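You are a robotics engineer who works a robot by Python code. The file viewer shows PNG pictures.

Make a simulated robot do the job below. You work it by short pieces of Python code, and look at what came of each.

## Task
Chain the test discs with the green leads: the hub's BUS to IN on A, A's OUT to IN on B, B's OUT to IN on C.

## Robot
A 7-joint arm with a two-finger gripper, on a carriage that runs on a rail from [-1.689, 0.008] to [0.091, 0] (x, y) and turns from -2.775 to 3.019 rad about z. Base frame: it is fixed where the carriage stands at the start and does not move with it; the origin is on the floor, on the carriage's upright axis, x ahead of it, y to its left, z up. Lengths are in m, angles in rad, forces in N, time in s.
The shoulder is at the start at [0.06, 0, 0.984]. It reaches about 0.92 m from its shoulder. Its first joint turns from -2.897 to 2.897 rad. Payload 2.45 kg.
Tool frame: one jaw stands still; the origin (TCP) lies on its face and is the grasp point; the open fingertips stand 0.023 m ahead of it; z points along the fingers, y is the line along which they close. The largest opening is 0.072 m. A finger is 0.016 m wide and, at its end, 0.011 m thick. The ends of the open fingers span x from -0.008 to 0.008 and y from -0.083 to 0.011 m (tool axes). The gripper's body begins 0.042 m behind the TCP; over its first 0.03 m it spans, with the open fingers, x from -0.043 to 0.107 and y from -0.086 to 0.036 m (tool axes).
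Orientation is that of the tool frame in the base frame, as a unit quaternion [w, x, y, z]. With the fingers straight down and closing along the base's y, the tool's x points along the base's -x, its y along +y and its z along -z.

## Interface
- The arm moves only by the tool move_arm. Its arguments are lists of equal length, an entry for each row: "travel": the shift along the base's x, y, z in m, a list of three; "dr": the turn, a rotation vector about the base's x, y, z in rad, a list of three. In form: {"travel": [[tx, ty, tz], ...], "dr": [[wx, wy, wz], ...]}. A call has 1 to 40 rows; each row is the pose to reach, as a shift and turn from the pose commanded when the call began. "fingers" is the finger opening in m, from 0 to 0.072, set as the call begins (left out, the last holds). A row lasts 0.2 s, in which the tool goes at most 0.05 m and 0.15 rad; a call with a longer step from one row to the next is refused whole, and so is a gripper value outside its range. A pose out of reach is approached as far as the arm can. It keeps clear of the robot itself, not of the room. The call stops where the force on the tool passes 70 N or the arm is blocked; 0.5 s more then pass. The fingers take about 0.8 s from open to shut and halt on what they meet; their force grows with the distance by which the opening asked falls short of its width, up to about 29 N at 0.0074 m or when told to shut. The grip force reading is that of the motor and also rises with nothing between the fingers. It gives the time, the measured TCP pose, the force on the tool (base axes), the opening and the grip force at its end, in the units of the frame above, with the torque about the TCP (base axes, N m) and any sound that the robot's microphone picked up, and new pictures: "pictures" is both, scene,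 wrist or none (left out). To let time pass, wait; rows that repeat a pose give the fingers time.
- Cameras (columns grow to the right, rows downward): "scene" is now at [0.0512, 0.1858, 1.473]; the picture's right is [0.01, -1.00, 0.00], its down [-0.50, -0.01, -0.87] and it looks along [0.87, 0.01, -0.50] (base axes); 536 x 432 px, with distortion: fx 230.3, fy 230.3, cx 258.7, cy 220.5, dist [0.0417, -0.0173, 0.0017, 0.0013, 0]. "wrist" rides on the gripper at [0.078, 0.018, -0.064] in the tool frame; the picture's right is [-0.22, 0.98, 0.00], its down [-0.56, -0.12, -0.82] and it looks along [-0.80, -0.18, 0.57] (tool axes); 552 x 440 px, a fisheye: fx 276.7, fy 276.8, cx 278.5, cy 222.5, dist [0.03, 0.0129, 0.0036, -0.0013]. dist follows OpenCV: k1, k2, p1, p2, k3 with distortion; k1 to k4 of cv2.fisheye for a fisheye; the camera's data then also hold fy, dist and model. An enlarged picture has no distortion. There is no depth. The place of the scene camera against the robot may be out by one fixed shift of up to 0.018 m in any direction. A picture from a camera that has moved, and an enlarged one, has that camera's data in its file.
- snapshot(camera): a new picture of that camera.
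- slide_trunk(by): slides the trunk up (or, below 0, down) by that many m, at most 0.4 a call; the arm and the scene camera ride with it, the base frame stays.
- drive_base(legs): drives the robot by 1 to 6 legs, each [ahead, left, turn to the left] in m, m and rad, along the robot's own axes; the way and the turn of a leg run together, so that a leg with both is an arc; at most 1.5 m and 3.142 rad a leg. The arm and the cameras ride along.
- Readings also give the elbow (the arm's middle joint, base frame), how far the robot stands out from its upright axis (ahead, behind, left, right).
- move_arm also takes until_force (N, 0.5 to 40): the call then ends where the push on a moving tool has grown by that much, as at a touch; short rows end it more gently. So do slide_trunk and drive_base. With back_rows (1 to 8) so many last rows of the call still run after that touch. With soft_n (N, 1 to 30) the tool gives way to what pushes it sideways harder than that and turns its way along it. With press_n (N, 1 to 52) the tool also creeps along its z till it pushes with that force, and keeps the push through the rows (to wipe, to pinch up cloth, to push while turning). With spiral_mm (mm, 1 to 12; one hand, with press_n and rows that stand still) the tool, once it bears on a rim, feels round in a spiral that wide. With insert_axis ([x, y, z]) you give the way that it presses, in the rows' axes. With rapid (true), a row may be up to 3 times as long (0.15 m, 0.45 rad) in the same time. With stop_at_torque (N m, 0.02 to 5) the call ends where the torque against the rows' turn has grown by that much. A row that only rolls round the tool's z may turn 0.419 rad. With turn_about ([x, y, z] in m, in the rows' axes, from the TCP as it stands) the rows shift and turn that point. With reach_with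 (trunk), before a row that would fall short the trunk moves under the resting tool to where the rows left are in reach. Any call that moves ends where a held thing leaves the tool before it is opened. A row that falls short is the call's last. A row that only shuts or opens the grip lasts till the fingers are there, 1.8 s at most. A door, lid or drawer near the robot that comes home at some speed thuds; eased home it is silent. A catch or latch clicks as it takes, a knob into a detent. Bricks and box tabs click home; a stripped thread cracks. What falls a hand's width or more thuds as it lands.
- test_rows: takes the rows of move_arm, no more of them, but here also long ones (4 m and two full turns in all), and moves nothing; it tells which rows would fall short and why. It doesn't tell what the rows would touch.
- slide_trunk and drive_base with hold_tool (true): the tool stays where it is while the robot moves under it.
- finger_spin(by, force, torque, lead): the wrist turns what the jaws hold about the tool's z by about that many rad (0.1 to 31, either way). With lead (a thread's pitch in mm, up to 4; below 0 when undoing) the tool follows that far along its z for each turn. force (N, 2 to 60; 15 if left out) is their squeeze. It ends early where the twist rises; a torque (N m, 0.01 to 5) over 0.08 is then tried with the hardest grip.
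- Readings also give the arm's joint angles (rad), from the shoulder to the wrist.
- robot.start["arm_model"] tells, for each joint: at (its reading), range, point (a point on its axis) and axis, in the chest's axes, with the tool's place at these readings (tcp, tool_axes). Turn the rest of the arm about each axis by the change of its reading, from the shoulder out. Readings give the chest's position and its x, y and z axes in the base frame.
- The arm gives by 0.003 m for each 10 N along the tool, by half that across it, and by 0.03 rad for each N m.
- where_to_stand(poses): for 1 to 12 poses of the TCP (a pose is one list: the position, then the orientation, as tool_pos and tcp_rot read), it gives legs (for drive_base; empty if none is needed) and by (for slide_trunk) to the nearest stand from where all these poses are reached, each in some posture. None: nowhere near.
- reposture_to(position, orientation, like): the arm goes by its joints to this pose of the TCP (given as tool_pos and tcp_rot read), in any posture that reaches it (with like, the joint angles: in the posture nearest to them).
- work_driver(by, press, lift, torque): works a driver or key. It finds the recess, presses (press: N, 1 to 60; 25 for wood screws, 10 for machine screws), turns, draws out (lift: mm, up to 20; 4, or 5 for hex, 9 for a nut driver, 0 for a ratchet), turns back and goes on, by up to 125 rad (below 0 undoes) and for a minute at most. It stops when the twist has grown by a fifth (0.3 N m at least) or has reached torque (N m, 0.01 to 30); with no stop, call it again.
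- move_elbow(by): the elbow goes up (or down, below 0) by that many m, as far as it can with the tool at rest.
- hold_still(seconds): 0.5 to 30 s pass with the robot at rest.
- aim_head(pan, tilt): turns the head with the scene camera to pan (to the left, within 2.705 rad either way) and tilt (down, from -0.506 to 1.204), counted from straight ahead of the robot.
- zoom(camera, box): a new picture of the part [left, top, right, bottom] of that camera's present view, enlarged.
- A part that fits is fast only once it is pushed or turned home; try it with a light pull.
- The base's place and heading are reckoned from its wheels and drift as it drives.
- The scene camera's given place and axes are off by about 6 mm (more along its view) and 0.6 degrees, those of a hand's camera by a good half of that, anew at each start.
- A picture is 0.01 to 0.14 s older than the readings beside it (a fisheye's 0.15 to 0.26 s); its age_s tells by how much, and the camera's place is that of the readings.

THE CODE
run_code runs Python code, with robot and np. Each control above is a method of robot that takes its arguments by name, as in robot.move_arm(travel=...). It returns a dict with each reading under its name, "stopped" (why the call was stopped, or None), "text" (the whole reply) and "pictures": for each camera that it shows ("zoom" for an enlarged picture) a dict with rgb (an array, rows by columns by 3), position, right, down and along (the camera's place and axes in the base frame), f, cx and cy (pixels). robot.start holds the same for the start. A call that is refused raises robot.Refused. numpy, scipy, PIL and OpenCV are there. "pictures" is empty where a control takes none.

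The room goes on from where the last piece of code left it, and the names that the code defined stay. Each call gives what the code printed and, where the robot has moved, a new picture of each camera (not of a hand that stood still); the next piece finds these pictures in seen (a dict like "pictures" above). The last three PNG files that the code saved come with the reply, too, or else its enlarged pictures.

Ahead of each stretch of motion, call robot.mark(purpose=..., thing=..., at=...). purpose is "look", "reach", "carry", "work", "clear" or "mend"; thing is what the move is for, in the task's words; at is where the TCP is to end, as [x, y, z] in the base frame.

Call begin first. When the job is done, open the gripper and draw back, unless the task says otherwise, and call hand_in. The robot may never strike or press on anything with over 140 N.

Request:
begin()

```text
The code runs in /workdir/runs/start0.
time_s: 0.0
tool_pos: [0.4075, -0.2178, 1.1872]
tcp_rot: [0.0, 0.0, 1.0, 0.0]
ft_force: [-0.2, 0.1, -0.1]
torque: [-0.01, -0.02, -0.05]
opening: 0.0722
finger_force: 0.0
joint angles: [0.503, 0.115, -0.065, 1.618, -0.506, 1.689, -1.08]
elbow: [0.132, -0.0412, 1.3825]
trunk travel left (down, up): [-0.467, 0.123]
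robot x, y, heading: [0.0018, 0.0005, -0.0]
stands out: [0.471, 1.9, 0.229, 0.304]
chest position: [-0.0005, 0.0016, 0.9841]
chest axes: [[1.0, 0.0, 0.0], [0.0, 1.0, 0.0], [0.0, 0.0, 1.0]]
head pan, tilt: [0.01, 0.52]
at 0 s; pictures: scene, wrist
```

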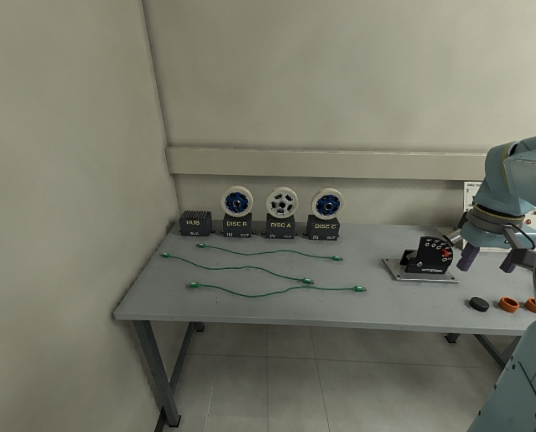

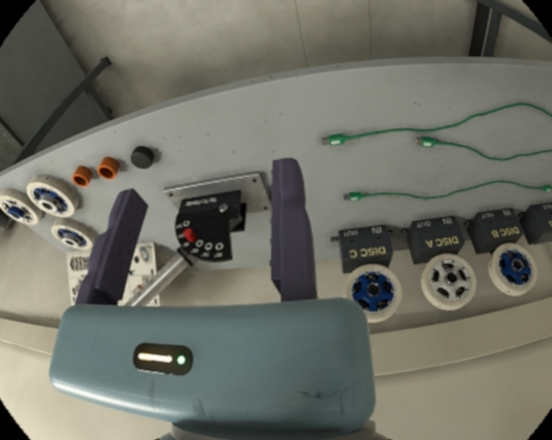

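```python
print(robot.start.keys())
print(robot.start['text'])
print(robot.start['arm_model'])
for k,v in robot.start['pictures'].items():
    print(k,{a:b for a,b in v.items() if a!='rgb'})
z=robot.zoom(camera='scene',box=[150,170,380,320])
print(z['text'])
print({a:b for a,b in z['pictures']['zoom'].items() if a!='rgb'}, z['pictures']['zoom']['rgb'].shape)
z1=robot.zoom(camera='scene',box=[170,180,265,255])
z2=robot.zoom(camera='scene',box=[255,180,350,255])
```

```text
dict_keys(['stopped', 'text', 'time_s', 'tool_pos', 'tcp_rot', 'ft_force', 'torque', 'opening', 'finger_force', 'joint angles', 'elbow', 'trunk travel left (down, up)', 'robot x, y, heading', 'stands out', 'chest position', 'chest axes', 'head pan, tilt', 'pictures', 'arm_model'])
time_s: 0.0
tool_pos: [0.4075, -0.2178, 1.1872]
tcp_rot: [0.0, 0.0, 1.0, 0.0]
ft_force: [-0.2, 0.1, -0.1]
torque: [-0.01, -0.02, -0.05]
opening: 0.0722
finger_force: 0.0
joint angles: [0.503, 0.115, -0.065, 1.618, -0.506, 1.689, -1.08]
elbow: [0.132, -0.0412, 1.3825]
trunk travel left (down, up): [-0.467, 0.123]
robot x, y, heading: [0.0018, 0.0005, -0.0]
stands out: [0.471, 1.9, 0.229, 0.304]
chest position: [-0.0005, 0.0016, 0.9841]
chest axes: [[1.0, 0.0, 0.0], [0.0, 1.0, 0.0], [0.0, 0.0, 1.0]]
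head pan, tilt: [0.01, 0.52]
{'at': [0.503, 0.11572, -0.0637, 1.61722, -0.5058, 1.68983, -1.08071], 'range': [[-2.86234, 2.86234], [-1.46608, 2.05949], [-2.56563, 2.56563], [0.03491, 2.56563], [-2.86234, 2.86234], [-2.86234, 2.86234], [-3.00197, 3.00197]], 'point': [[0.06, 0.0, -0.1684], [0.06, 0.0, 0.0], [0.0723, -0.0068, 0.1209], [0.1331, -0.043, 0.3988], [0.2248, -0.1011, 0.4198], [0.4082, -0.218, 0.3843], [0.4082, -0.218, 0.3143]], 'axis': [[0.0, 0.0, -1.0], [0.4821, 0.8761, 0.0], [0.1011, -0.0556, 0.9933], [0.5365, 0.8439, -0.0074], [0.8322, -0.5305, -0.1611], [0.764, 0.4076, -0.5002], [0.0, -0.0001, -1.0]], 'slides': [False, False, False, False, False, False, False], 'tcp': [0.4082, -0.218, 0.2027], 'tool_axes': [[-1.0, -0.0001, 0.0], [-0.0001, 1.0, -0.0001], [0.0, -0.0001, -1.0]]}
scene {'position': array([0.0512, 0.1858, 1.473 ]), 'right': array([ 0.011 , -0.9999,  0.    ]), 'down': array([-0.4968, -0.0055, -0.8678]), 'along': array([ 0.8678,  0.0096, -0.4969]), 'f': 230.3, 'cx': 258.7, 'cy': 220.5, 'fy': 230.3, 'dist': array([ 0.0417, -0.0173,  0.0017,  0.0013,  0.    ]), 'model': 'radial', 'age_s': 0.078}
wrist {'position': array([ 0.3297, -0.2014,  1.2503]), 'right': array([2.183e-01, 9.759e-01, 1.000e-04]), 'down': array([ 0.559 , -0.1252,  0.8197]), 'along': array([ 0.7999, -0.179 , -0.5728]), 'f': 276.7, 'cx': 278.5, 'cy': 222.5, 'fy': 276.8, 'dist': array([ 0.03  ,  0.0129,  0.0036, -0.0013]), 'model': 'fisheye', 'age_s': 0.206}
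2.35 times; it has an f, cx and cy of its own
{'position': array([0.0512, 0.1858, 1.473 ]), 'right': array([ 0.011 , -0.9999,  0.    ]), 'down': array([-0.4968, -0.0055, -0.8678]), 'along': array([ 0.8678,  0.0096, -0.4969]), 'f': 542.1, 'cx': 254.0, 'cy': 160.2, 'age_s': 0.078} (434, 536, 3)
at 0 s; pictures: 002_zoom.png, 003_zoom.png, 004_zoom.png
```

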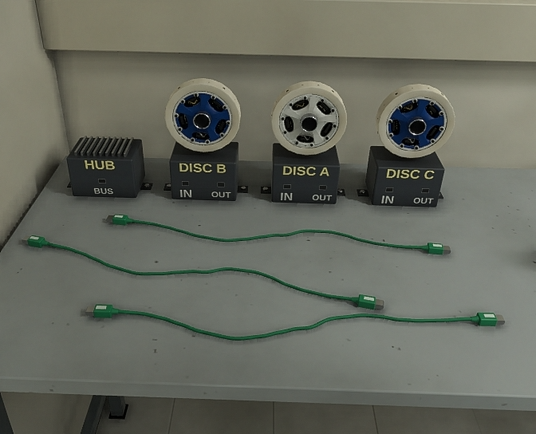

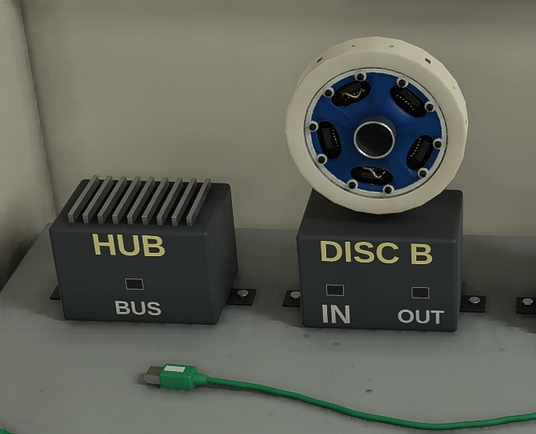

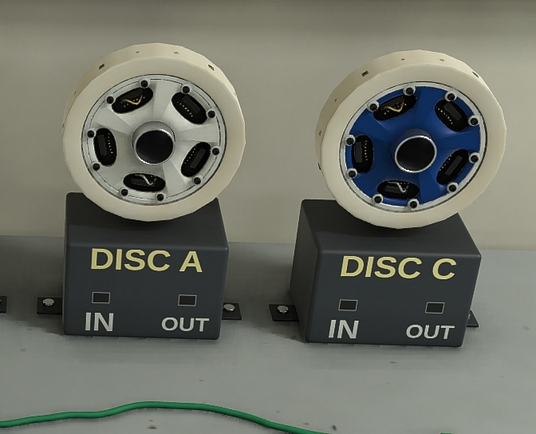

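```python
import cv2
from PIL import Image
def Z(cam,box):
    return robot.zoom(camera=cam,box=[int(b) for b in box])['pictures']['zoom']
def save(name,ims,scale=1):
    ims=[i['rgb'] if isinstance(i,dict) else i for i in ims]
    h=max(i.shape[0] for i in ims)
    ims=[np.pad(i,((0,h-i.shape[0]),(0,0),(0,0))) for i in ims]
    im=np.hstack(ims)
    if scale!=1: im=cv2.resize(im,None,fx=scale,fy=scale,interpolation=cv2.INTER_CUBIC)
    Image.fromarray(im.astype(np.uint8)).save(name)
S={}
S['hb']=z1['pictures']['zoom'];S['ac']=z2['pictures']['zoom']
S['pl']=Z('scene',[150,230,240,303]);S['pr']=Z('scene',[290,235,380,308])
save('a.png',[S['pl'],S['pr']],1.5)
W={}
W['c']=Z('wrist',[325,185,435,273]);W['a']=Z('wrist',[400,180,510,268]);W['p']=Z('wrist',[315,115,445,218]); W['b']=Z('wrist',[460,175,552,250])
save('b.png',[W['c'],W['a']],1.5)
save('c.png',[W['p'],W['b']],1.5)
for k in W: print(k,{a:b for a,b in W[k].items() if a!='rgb'},W[k]['rgb'].shape)
```

```text
c {'position': array([ 0.3297, -0.2014,  1.2503]), 'right': array([2.183e-01, 9.759e-01, 1.000e-04]), 'down': array([ 0.559 , -0.1252,  0.8197]), 'along': array([ 0.7999, -0.179 , -0.5728]), 'f': 1189.5, 'cx': -201.7, 'cy': 243.9, 'age_s': 0.206} (552, 552, 3)
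a {'position': array([ 0.3297, -0.2014,  1.2503]), 'right': array([2.183e-01, 9.759e-01, 1.000e-04]), 'down': array([ 0.559 , -0.1252,  0.8197]), 'along': array([ 0.7999, -0.179 , -0.5728]), 'f': 911.0, 'cx': -425.0, 'cy': 269.2, 'age_s': 0.206} (552, 552, 3)
p {'position': array([ 0.3297, -0.2014,  1.2503]), 'right': array([2.183e-01, 9.759e-01, 1.000e-04]), 'down': array([ 0.559 , -0.1252,  0.8197]), 'along': array([ 0.7999, -0.179 , -0.5728]), 'f': 951.3, 'cx': -126.2, 'cy': 502.3, 'age_s': 0.206} (552, 552, 3)
b {'position': array([ 0.3297, -0.2014,  1.2503]), 'right': array([2.183e-01, 9.759e-01, 1.000e-04]), 'down': array([ 0.559 , -0.1252,  0.8197]), 'along': array([ 0.7999, -0.179 , -0.5728]), 'f': 830.7, 'cx': -627.1, 'cy': 319.4, 'age_s': 0.206} (552, 552, 3)
at 0 s; pictures: a.png, b.png, c.png
```

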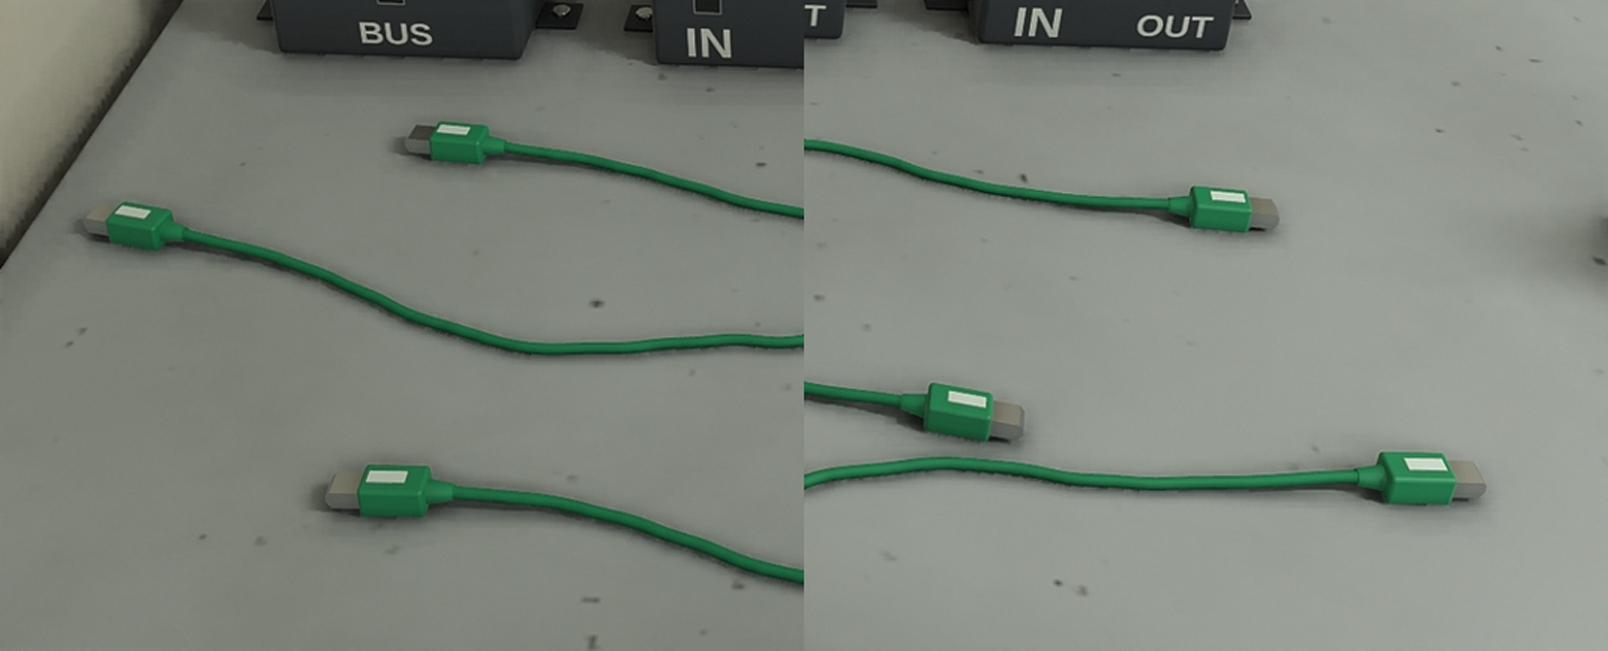

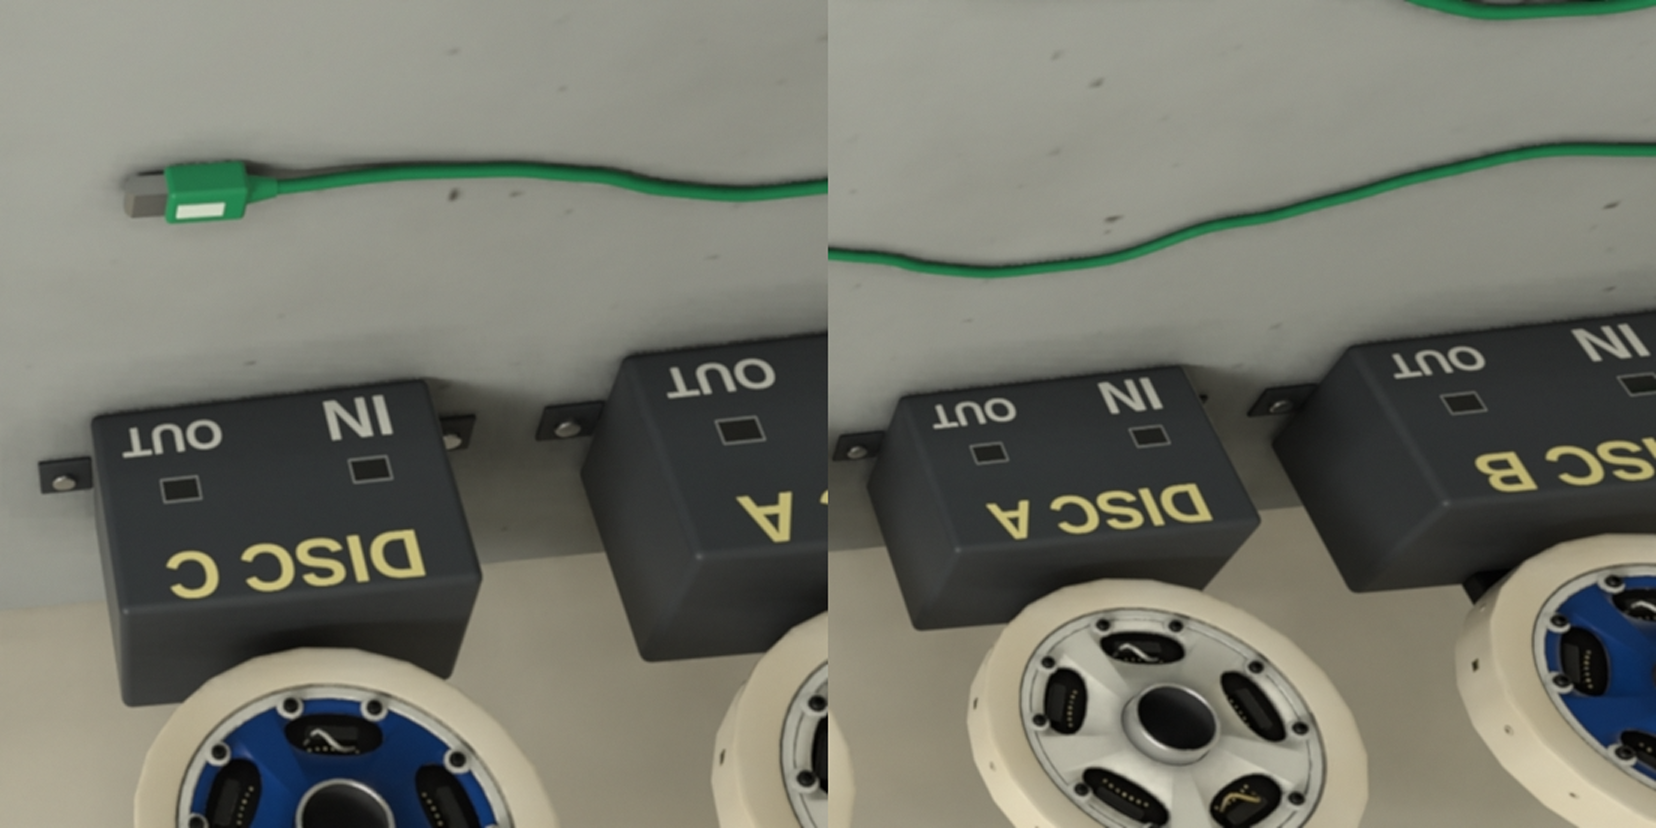

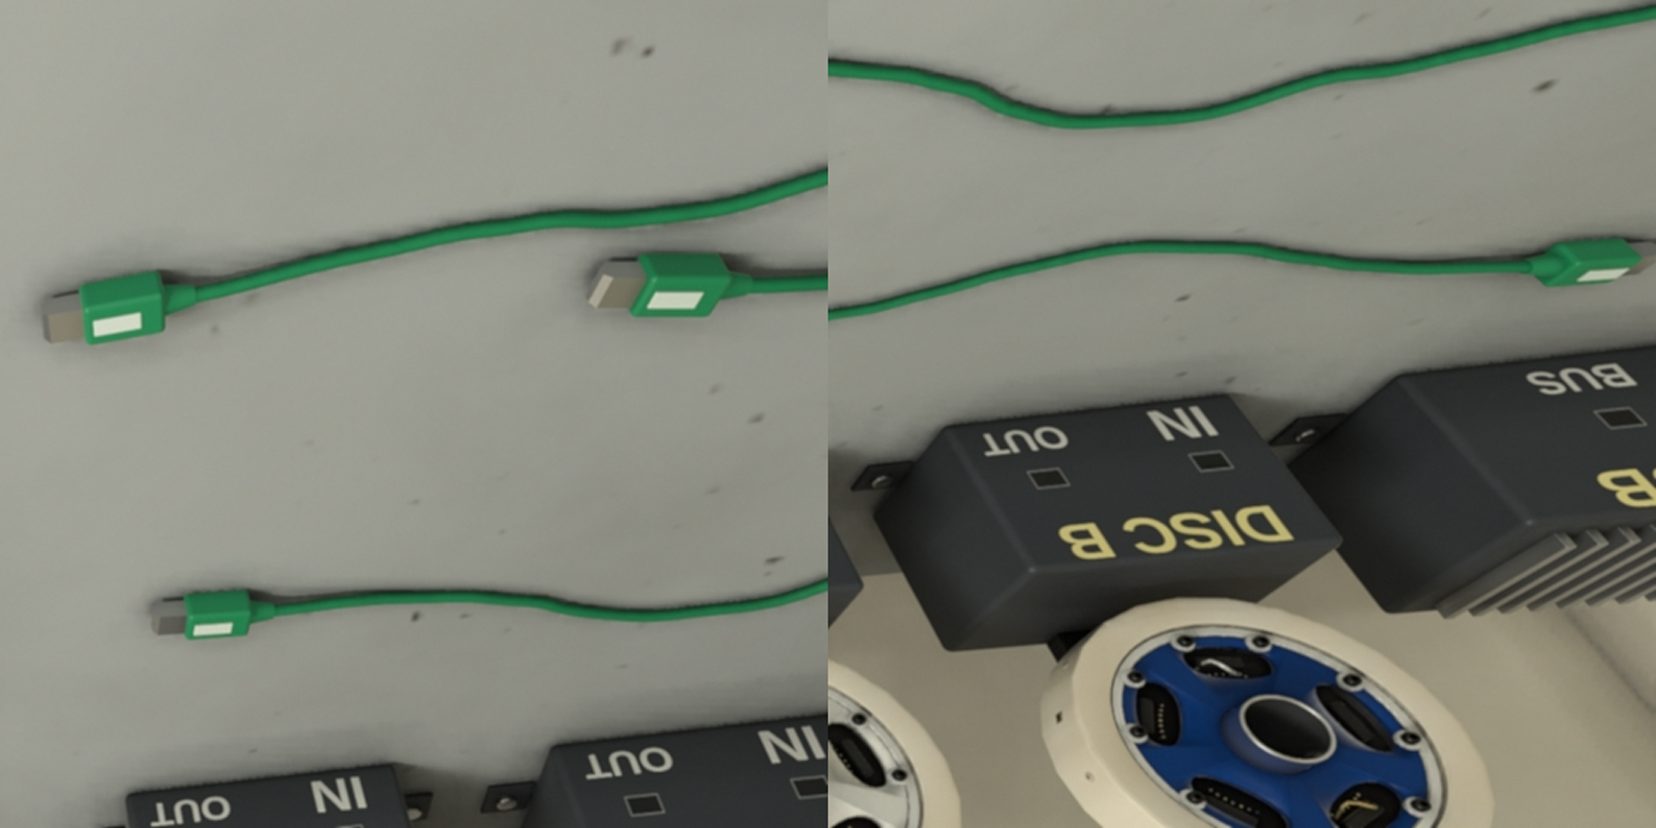

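```python
from scipy.spatial.transform import Rotation as Rot
np.set_printoptions(precision=4,suppress=True,linewidth=160)
def ray(p,uv):
    u,v=uv
    if 'dist' in p and p.get('dist') is not None:
        K=np.array([[p['f'],0,p['cx']],[0,p.get('fy',p['f']),p['cy']],[0,0,1.]])
        pt=np.array([[[u,v]]],float)
        if p['model']=='fisheye': x,y=cv2.fisheye.undistortPoints(pt,K,np.array(p['dist']))[0,0]
        else: x,y=cv2.undistortPoints(pt,K,np.array(p['dist']))[0,0]
    else:
        x=(u-p['cx'])/p['f'];y=(v-p['cy'])/p['f']
    d=p['along']+x*p['right']+y*p['down']
    return np.array(p['position']),d/np.linalg.norm(d)
def proj(p,X):
    X=np.atleast_2d(np.array(X,float))-p['position']
    c=np.c_[X@p['right'],X@p['down'],X@p['along']]
    if 'dist' in p and p.get('dist') is not None:
        K=np.array([[p['f'],0,p['cx']],[0,p.get('fy',p['f']),p['cy']],[0,0,1.]])
        if p['model']=='fisheye':
            r=np.hypot(c[:,0],c[:,1]);th=np.arctan2(r,c[:,2]);k=p['dist']
            td=th*(1+k[0]*th**2+k[1]*th**4+k[2]*th**6+k[3]*th**8)
            o=np.c_[K[0,0]*td*c[:,0]/r+K[0,2],K[1,1]*td*c[:,1]/r+K[1,2]]
        else: o=cv2.projectPoints(c,np.zeros(3),np.zeros(3),K,np.array(p['dist']))[0][:,0]
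    else: o=np.c_[p['f']*c[:,0]/c[:,2]+p['cx'],p['f']*c[:,1]/c[:,2]+p['cy']]
    return o[0] if len(o)==1 else o
def tri(*rs):
    A=np.zeros((3,3));b=np.zeros(3)
    for o,d in rs:
        M=np.eye(3)-np.outer(d,d);A+=M;b+=M@o
    X=np.linalg.solve(A,b)
    return X,np.array([np.linalg.norm(np.cross(X-o,d)) for o,d in rs])
def onz(p,uv,z):
    o,d=ray(p,uv);return o+d*(z-o[2])/d[2]
def un(u,v,s=1.5,off=0): return ((u-off+.5)/s-.5,(v+.5)/s-.5)
obs={'BUS':[(S['hb'],(134,284)),(W['b'],un(1619.5,418,off=828))],
'BIN':[(S['hb'],(335,290)),(W['b'],un(1210.5,461,off=828))],
'BOUT':[(S['hb'],(421,292.5)),(W['b'],un(1048,478,off=828))],
'AIN':[(S['ac'],(101,297.5)),(W['a'],un(1149.5,436,off=828))],
'AOUT':[(S['ac'],(187,300.5)),(W['a'],un(989.5,452.5,off=828))],
'CIN':[(S['ac'],(348,305)),(W['c'],un(371,469))],
'COUT':[(S['ac'],(435,307.5)),(W['c'],un(181.5,489.5))],
'1R':[(S['pr'],un(1228,197,off=804)),(W['c'],un(200,211))],
'2R':[(S['pr'],un(967,399,off=804)),(W['p'],un(675,300))],
'3R':[(S['pr'],un(1426,464,off=804)),(W['p'],un(117,324))],
'1L':[(S['pl'],un(453,130)),(W['b'],un(1604,274,off=828))],
}
for k,v in obs.items(): print(k,*tri(*[ray(*a) for a in v]))
```

```text
BUS [0.9733 0.5034 0.8892] [0.0049 0.0049]
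BIN [0.9701 0.3343 0.8883] [0.0033 0.0033]
BOUT [0.9683 0.2622 0.8881] [0.0027 0.0027]
AIN [0.9671 0.1298 0.8867] [0.0014 0.0014]
AOUT [0.9664 0.0585 0.8857] [0.0007 0.0007]
CIN [ 0.9653 -0.0747  0.8844] [0.0006 0.0006]
COUT [ 0.965  -0.1467  0.8835] [0.0014 0.0014]
1R [ 0.8271 -0.1361  0.855 ] [0.0009 0.0009]
2R [0.686  0.0116 0.8584] [0.0012 0.0012]
3R [ 0.6585 -0.1684  0.8531] [0.0001 0.0001]
1L [0.8896 0.4538 0.8629] [0.0046 0.0046]
at 0 s; pictures: none, as the robot has not moved
```

```python
def Rtool(yaw,dip,roll=0):
    # z points along heading yaw, dip below the horizontal; tool x up/forward (camera on top)
    z=np.array([np.cos(yaw)*np.cos(dip),np.sin(yaw)*np.cos(dip),-np.sin(dip)])
    x=np.array([np.cos(yaw)*np.sin(dip),np.sin(yaw)*np.sin(dip),np.cos(dip)])
    R=np.c_[x,np.cross(z,x),z]
    return R@Rot.from_rotvec([0,0,roll]).as_matrix()
def q_of(R):
    q=Rot.from_matrix(R).as_quat();return [float(q[3]),float(q[0]),float(q[1]),float(q[2])]
def R_of(q): return Rot.from_quat([q[1],q[2],q[3],q[0]]).as_matrix()
rad=np.radians
for nm,y in [('BUS',0.5),('BIN',0.334),('CIN',-0.075)]:
  for x in [0.94,0.91,0.88]:
    for dip in [15,30,45]:
        r=robot.where_to_stand(poses=[[x,y,0.89]+q_of(Rtool(0,rad(dip)))])
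        print(nm,x,dip,r['text'][:200])
```

```text
BUS 0.94 15 legs: None
by: None
BUS 0.94 30 legs: None
by: None
BUS 0.94 45 legs: None
by: None
BUS 0.91 15 legs: None
by: None
BUS 0.91 30 legs: None
by: None
BUS 0.91 45 legs: None
by: None
BUS 0.88 15 legs: None
by: None
BUS 0.88 30 legs: None
by: None
BUS 0.88 45 legs: None
by: None
BIN 0.94 15 legs: [[0.088, -0.0004, 0.0], [0.0, 0.0, 0.524]]
by: 0.0
BIN 0.94 30 legs: None
by: None
BIN 0.94 45 legs: None
by: None
BIN 0.91 15 legs: [[0.088, -0.0004, 0.0]]
by: 0.0
BIN 0.91 30 legs: [[0.088, -0.0004, 0.0]]
by: 0.0
BIN 0.91 45 legs: None
by: None
BIN 0.88 15 legs: [[0.088, -0.0004, 0.0]]
by: 0.0
BIN 0.88 30 legs: [[0.088, -0.0004, 0.0]]
by: 0.0
BIN 0.88 45 legs: [[0.088, -0.0004, 0.0]]
by: 0.0
CIN 0.94 15 legs: [[0.088, -0.0004, 0.0]]
by: 0.0
CIN 0.94 30 legs: [[0.088, -0.0004, 0.0]]
by: 0.0
CIN 0.94 45 legs: [[0.088, -0.0004, 0.0]]
by: 0.0
CIN 0.91 15 legs: [[0.088, -0.0004, 0.0]]
by: 0.0
CIN 0.91 30 legs: [[0.088, -0.0004, 0.0]]
by: 0.0
CIN 0.91 45 legs: [[0.088, -0.0004, 0.0]]
by: 0.0
CIN 0.88 15 legs: [[0.0698, -0.0003, 0.0]]
by: 0.0
CIN 0.88 30 legs: [[0.088, -0.0004, 0.0]]
by: 0.0
CIN 0.88 45 legs: [[0.088, -0.0004, 0.0]]
by: 0.0
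at 0 s; pictures: scene, wrist
```

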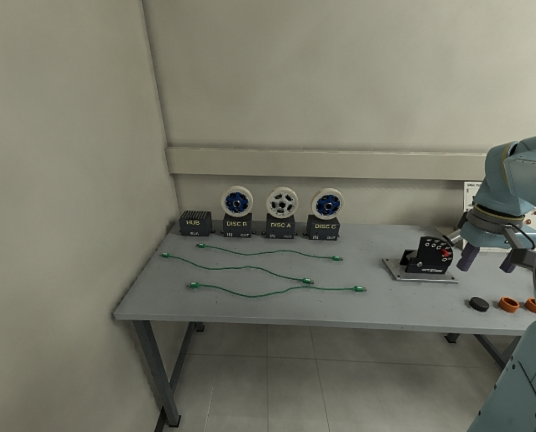

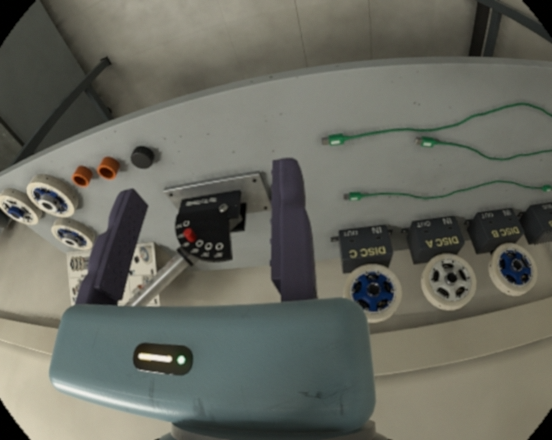

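```python
s0=robot.start['pictures']['scene'];w0=robot.start['pictures']['wrist']
save('a.png',[s0],3);save('b.png',[w0],3)
S['g']=Z('scene',[440,210,536,288]);S['r']=Z('scene',[440,260,536,338])
save('c.png',[S['g'],S['r']],1.5)
```

```text
at 0 s; pictures: a.png, b.png, c.png
```

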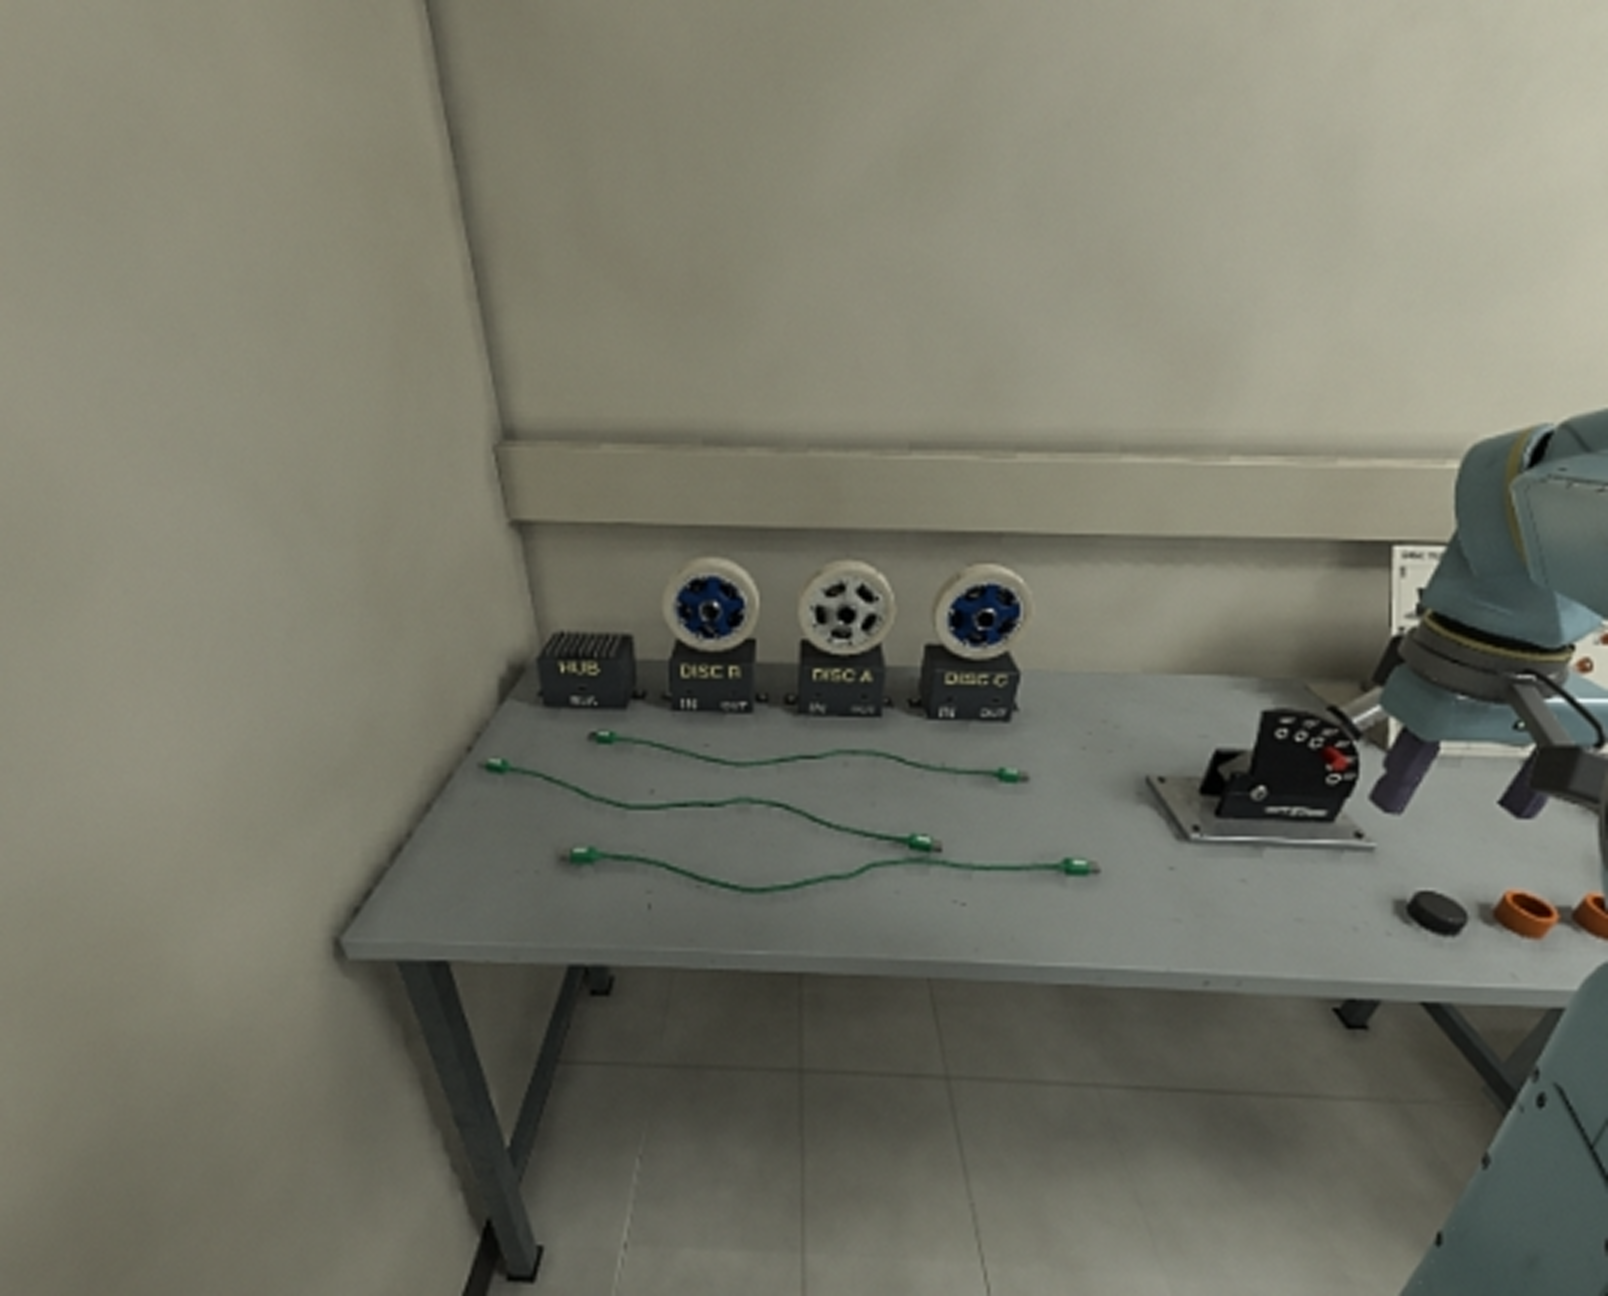

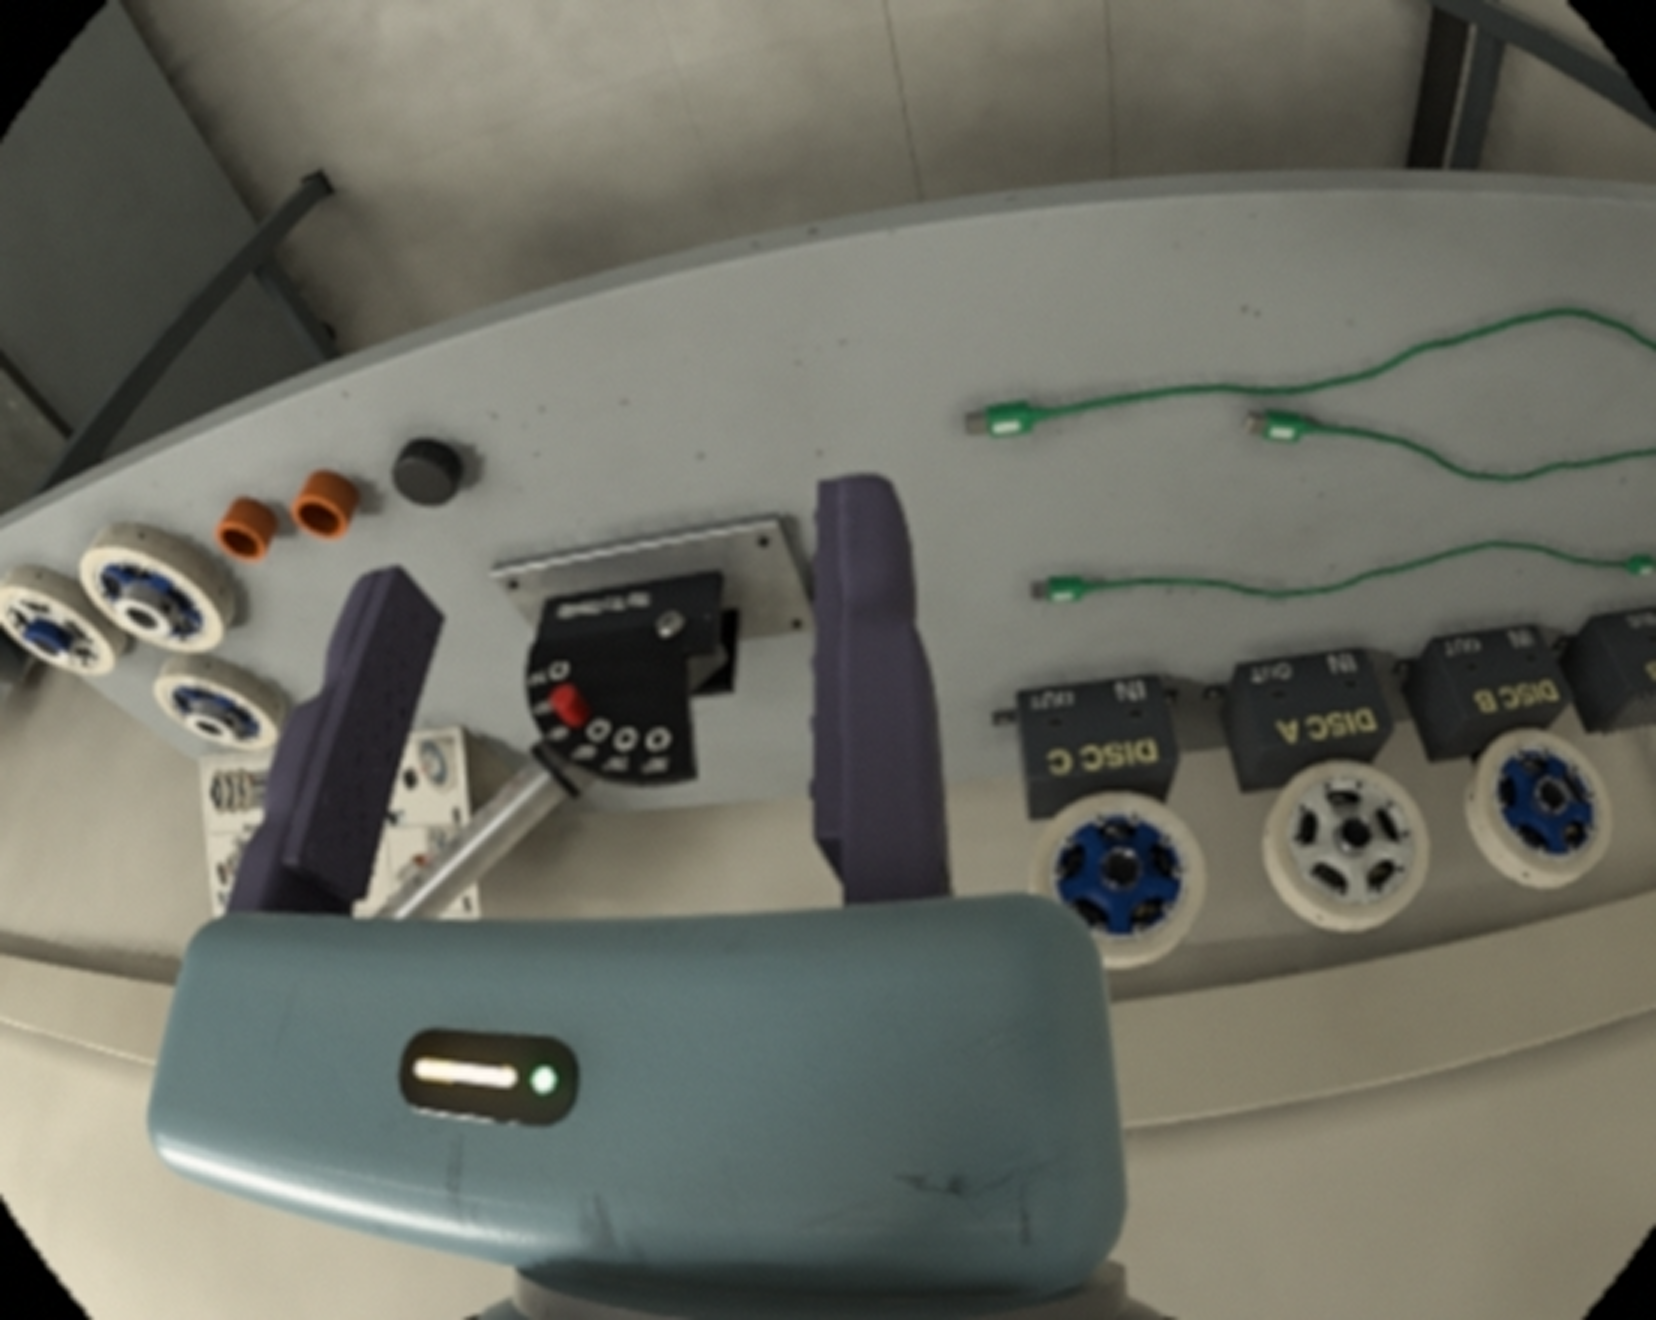

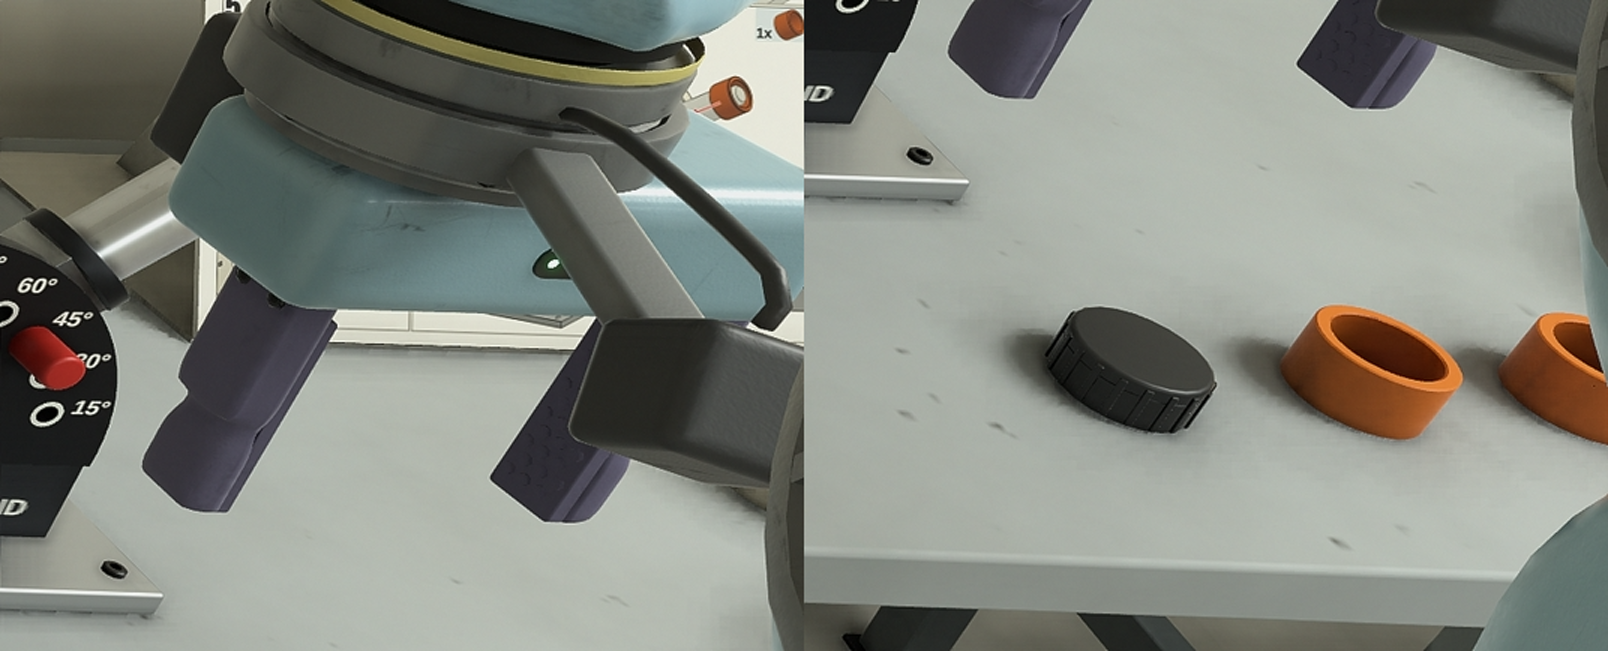

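```python
from scipy.optimize import least_squares
def adj(p,c):
    # c: 3 shift in camera axes, 3 rotation in camera axes
    R=np.c_[p['right'],p['down'],p['along']];R2=R@Rot.from_rotvec(c[3:6]).as_matrix()
    q=dict(p);q['position']=np.array(p['position'])+R@c[:3];q['right'],q['down'],q['along']=R2.T
    return q
obs['led']=[(S['g'],un(553,264)),(w0,un(543,1079,3))]
obs['cap']=[(S['r'],un(1143,350,off=804)),(w0,un(424,479,3))]
obs['ring']=[(S['r'],un(1389,349,off=804)),(w0,un(320,515,3))]
obs['screw']=[(S['g'],un(114,568)),(w0,un(513,584,3))]
P0=np.array(robot.start['tool_pos']);R0=R_of(robot.start['tcp_rot'])
fing=[([0.008,0,0.023],un(228,510),un(819,481,3)),([0.008,-0.0722,0.023],un(545,521),un(400,566,3)),([-0.008,-0.0722,0.023],un(490,477),un(445,617,3))]
for t,a,b in fing:
    X=P0+R0@t;print(proj(S['g'],X)-a,proj(w0,X)-b)
keys=list(obs)
def res(x):
    cs,cw=x[:6],x[6:12];P=dict(zip(keys,x[12:].reshape(-1,3)));r=[]
    for k in keys:
        (a,ua),(b,ub)=obs[k]
        r+=list((proj(adj(a,cs),P[k])-ua)/1.0)+list((proj(adj(b,cw),P[k])-ub)/(0.6 if b is w0 else 1.0))
    for t,a,b in fing:
        X=P0+R0@t;r+=list((proj(adj(S['g'],cs),X)-a)/4)+list((proj(adj(w0,cw),X)-b)/2)
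    r+=list(cs[:3]/0.012)+list(cs[3:]/0.01)+list(cw[:3]/0.003)+list(cw[3:]/0.006)
    for g in (keys[1:7],keys[7:11]):
        z=np.array([P[k][2] for k in g]);r+=list((z-z.mean())/0.001)
    return np.array(r)
x0=np.r_[np.zeros(12),np.concatenate([tri(*[ray(*a) for a in obs[k]])[0] for k in keys])]
sol=least_squares(res,x0,x_scale=0.001);print(sol.cost,sol.x[:12])
sd=np.sqrt(np.diag(np.linalg.inv(sol.jac.T@sol.jac)));print(sd[:12])
for k,p,s in zip(keys,sol.x[12:].reshape(-1,3),sd[12:].reshape(-1,3)):print(k,p,s)
cs,cw=sol.x[:6].copy(),sol.x[6:12].copy()
```

```text
[27.647   2.0053] [  3.8897 -11.4227]
[27.2629 -3.7458] [-2.1582 -8.2691]
[22.9405 -5.1909] [ 0.1232 -5.0148]
6.155773113431597 [ 0.0067  0.0054  0.0032 -0.0018  0.0041 -0.0149  0.001  -0.0028 -0.0043  0.0017  0.0028  0.003 ]
[0.0061 0.003  0.0064 0.0046 0.0045 0.0031 0.0008 0.0008 0.0014 0.0044 0.004  0.0032]
BUS [0.9398 0.4796 0.9023] [0.0102 0.0114 0.0058]
BIN [0.9371 0.3168 0.9022] [0.0099 0.0089 0.0057]
BOUT [0.9356 0.2475 0.9024] [0.0098 0.0078 0.0057]
AIN [0.934  0.1198 0.9022] [0.0097 0.0059 0.0057]
AOUT [0.9326 0.0511 0.9021] [0.0097 0.005  0.0057]
CIN [ 0.9306 -0.0768  0.9023] [0.0096 0.0035 0.0058]
COUT [ 0.9295 -0.1456  0.9024] [0.0096 0.003  0.0058]
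1R [ 0.7949 -0.1356  0.8775] [0.0075 0.0025 0.0059]
2R [0.6626 0.005  0.8776] [0.0054 0.0037 0.0058]
3R [ 0.633  -0.1666  0.8777] [0.0049 0.0017 0.0058]
1L [0.859  0.4312 0.8777] [0.0089 0.0105 0.0059]
led [ 0.3865 -0.2375  1.2433] [0.002  0.0016 0.001 ]
cap [ 0.5712 -0.5072  0.8946] [0.0064 0.0079 0.008 ]
ring [ 0.5716 -0.597   0.8977] [0.0081 0.012  0.0098]
screw [ 0.6917 -0.5153  0.8778] [0.0095 0.0091 0.0091]
at 0 s; pictures: none, as the robot has not moved
```

```python
robot.mark(purpose='reach',thing='green lead nearest the hub',at=[0.546,0.064,1.187])
r=robot.drive_base(legs=[[0.09,-0.0004,0.0],[0,0,0.62]])
print(r['text'])
robot.mark(purpose='look',thing='hub and green leads',at=list(r['tool_pos']))
r=robot.aim_head(pan=-0.50,tilt=0.6)
print(r['text']);last=r
```

```text
time_s: 2.9
tool_pos: [0.5473, 0.0607, 1.1877]
tcp_rot: [0.0, -0.307, 0.952, -0.001]
ft_force: [-0.3, 0.0, 0.3]
torque: [0.01, 0.0, -0.01]
opening: 0.0722
finger_force: 0.1
joint angles: [0.503, 0.115, -0.065, 1.618, -0.506, 1.689, -1.08]
elbow: [0.2209, 0.0449, 1.3827]
trunk travel left (down, up): [-0.467, 0.123]
robot x, y, heading: [0.089, 0.0002, 0.624]
stands out: [0.471, 1.678, 1.269, 0.304]
chest position: [0.0883, -0.0, 0.984]
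chest axes: [[0.8107, 0.5854, 0.0001], [-0.5854, 0.8107, 0.0001], [0.0, -0.0002, 1.0]]
head pan, tilt: [0.01, 0.52]
time_s: 4.2
tool_pos: [0.5473, 0.0611, 1.1877]
tcp_rot: [0.0, -0.309, 0.951, 0.0]
ft_force: [1.5, 0.0, -0.4]
torque: [-0.01, -0.02, -0.01]
opening: 0.0722
finger_force: 0.0
joint angles: [0.503, 0.115, -0.063, 1.618, -0.506, 1.689, -1.08]
elbow: [0.2209, 0.0449, 1.3827]
trunk travel left (down, up): [-0.467, 0.123]
robot x, y, heading: [0.089, 0.0003, 0.626]
stands out: [0.471, 1.677, 1.27, 0.304]
chest position: [0.0883, 0.0002, 0.984]
chest axes: [[0.8105, 0.5858, 0.0], [-0.5858, 0.8105, 0.0], [0.0, 0.0, 1.0]]
head pan, tilt: [-0.499, 0.602]
at 4 s; pictures: scene, wrist
```

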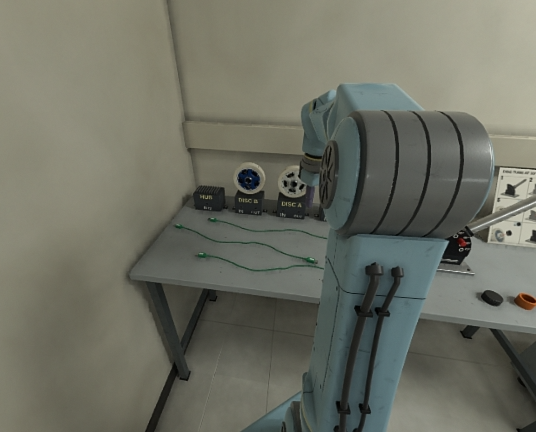

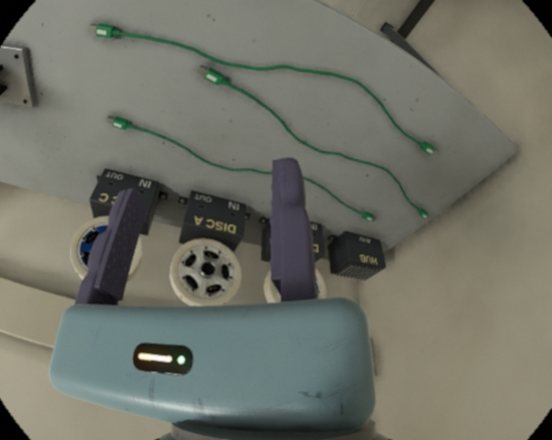

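```python
P=dict(zip(keys,sol.x[12:].reshape(-1,3)))
P['2L']=onz(adj(S['pl'],cs),un(133,212),0.8777);P['3L']=onz(adj(S['pl'],cs),un(387,477),0.8777)
obs['2L']=[(S['pl'],un(133,212))];obs['3L']=[(S['pl'],un(387,477))]
def ZA(cam,X,half=None,base=None):
    base=base or robot.snapshot(camera=cam)['pictures'][cam]
    u,v=proj(adj(base,cw if cam=='wrist' else cs),X)
    H,Wd=base['rgb'].shape[:2];h=half or 45;hv=h if cam=='wrist' else h*0.8
    u=min(max(u,h),Wd-h);v=min(max(v,hv),H-hv)
    p=Z(cam,[u-h,v-hv,u+h,v+hv]);p['cam']=cam;return p
def A(p): return adj(p,cw if p.get('cam','wrist')=='wrist' else cs)
def crop(p,uv,h=40,s=4,marks=()):
    u,v=int(round(uv[0])),int(round(uv[1]))
    im=np.pad(p['rgb'],((400,400),(400,400),(0,0)))[v-h+400:v+h+400,u-h+400:u+h+400]
    im=cv2.resize(im,None,fx=s,fy=s,interpolation=cv2.INTER_CUBIC)
    for m in marks:
        c=(int(round((m[0]-u+h+.5)*s-.5)),int(round((m[1]-v+h+.5)*s-.5)));cv2.drawMarker(im,c,(255,0,0),cv2.MARKER_CROSS,9,1)
    return im
def findmark(p,uv,r=60):
    im=p['rgb'].astype(float);g=(im[...,1]-im[...,0])>30
    n,lab,st,ce=cv2.connectedComponentsWithStats((im.min(2)>185).astype(np.uint8))
    best=None
    for i in range(1,n):
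        if st[i,4]<15 or np.hypot(*(ce[i]-uv))>r: continue
        m=(lab==i).astype(np.uint8);ring=(cv2.dilate(m,np.ones((7,7)))>0)&(m==0)
        if g[ring].mean()>0.4 and (best is None or st[i,4]>st[best,4]):best=i
    return None if best is None else ce[best]
def findsock(p,uv,r=40):
    g=p['rgb'].astype(float).mean(2);s=4
    u,v=int(uv[0]),int(uv[1]);u0,v0=max(u-r,0),max(v-r,0)
    c=cv2.resize(g[v0:v+r,u0:u+r],None,fx=s,fy=s,interpolation=cv2.INTER_CUBIC)
    med=np.median(c);m=cv2.morphologyEx((c<med*0.8).astype(np.uint8),cv2.MORPH_OPEN,np.ones((9,9)))
    n,lab,st,ce=cv2.connectedComponentsWithStats(m)
    ce=(ce+.5)/s-.5+[u0,v0]
    c_=[i for i in range(1,n) if st[i,4]>500]
    if not c_: return None
    return ce[min(c_,key=lambda i:np.hypot(*(ce[i]-uv)))]
for p in list(S.values())+[s0]:p['cam']='scene'
for p in list(W.values())+[w0]:p['cam']='wrist'
w1=robot.snapshot(camera='wrist')['pictures']['wrist'];s1=robot.snapshot(camera='scene')['pictures']['scene']
new={};ims=[]
for cam,b,ks in [('wrist',w1,['BUS','BIN','AIN','AOUT','CIN','COUT','1L','2L','3L','1R','2R','3R']),('scene',s1,['BUS','BIN','BOUT','AIN','1L','2L','3L','2R'])]:
    for k in ks:
        p=ZA(cam,P[k],base=b);e=proj(A(p),P[k])
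        uv=(findmark if k[0] in '123' else findsock)(p,e)
        print(cam,k,e,uv)
        new[cam,k]=(p,uv);ims.append(crop(p,e,marks=[] if uv is None else [uv]))
save('a.png',[np.vstack([np.hstack(ims[i:i+5]) for i in range(0,20,5)])])
```

```text
wrist BUS [256.3404 270.3252] [264.6758 268.5992]
wrist BIN [273.6094 275.2304] [288.5939 276.2138]
wrist AIN [289.7888 279.0358] [302.8291 281.1629]
wrist AOUT [293.9207 282.2761] [306.5178 285.7338]
wrist CIN [310.6057 296.5823] [323.1495 300.9006]
wrist COUT [315.5279 297.0522] [327.6023 301.5147]
wrist 1L [259.6612 278.7093] None
wrist 2L [249.5695 282.5006] None
wrist 3L [243.4071 306.7519] None
wrist 1R [319.5185 311.5872] [328.3596 315.4581]
wrist 2R [306.4228 317.9624] [320.2424 322.8384]
wrist 3R [323.2343 270.9167] [334.8194 277.2746]
scene BUS [270.0499 221.0717] [272.2307 221.559 ]
scene BIN [269.9811 221.5198] [271.4177 221.7144]
scene BOUT [268.6908 217.6367] [269.7647 217.6331]
scene AIN [274.1759 220.5219] [275.7148 220.601 ]
scene 1L [272.274  219.3094] None
scene 2L [269.8234 220.4084] None
scene 3L [270.4883 220.5471] None
scene 2R [270.5976 222.9971] [273.1408 222.831 ]
at 4 s; pictures: a.png
```

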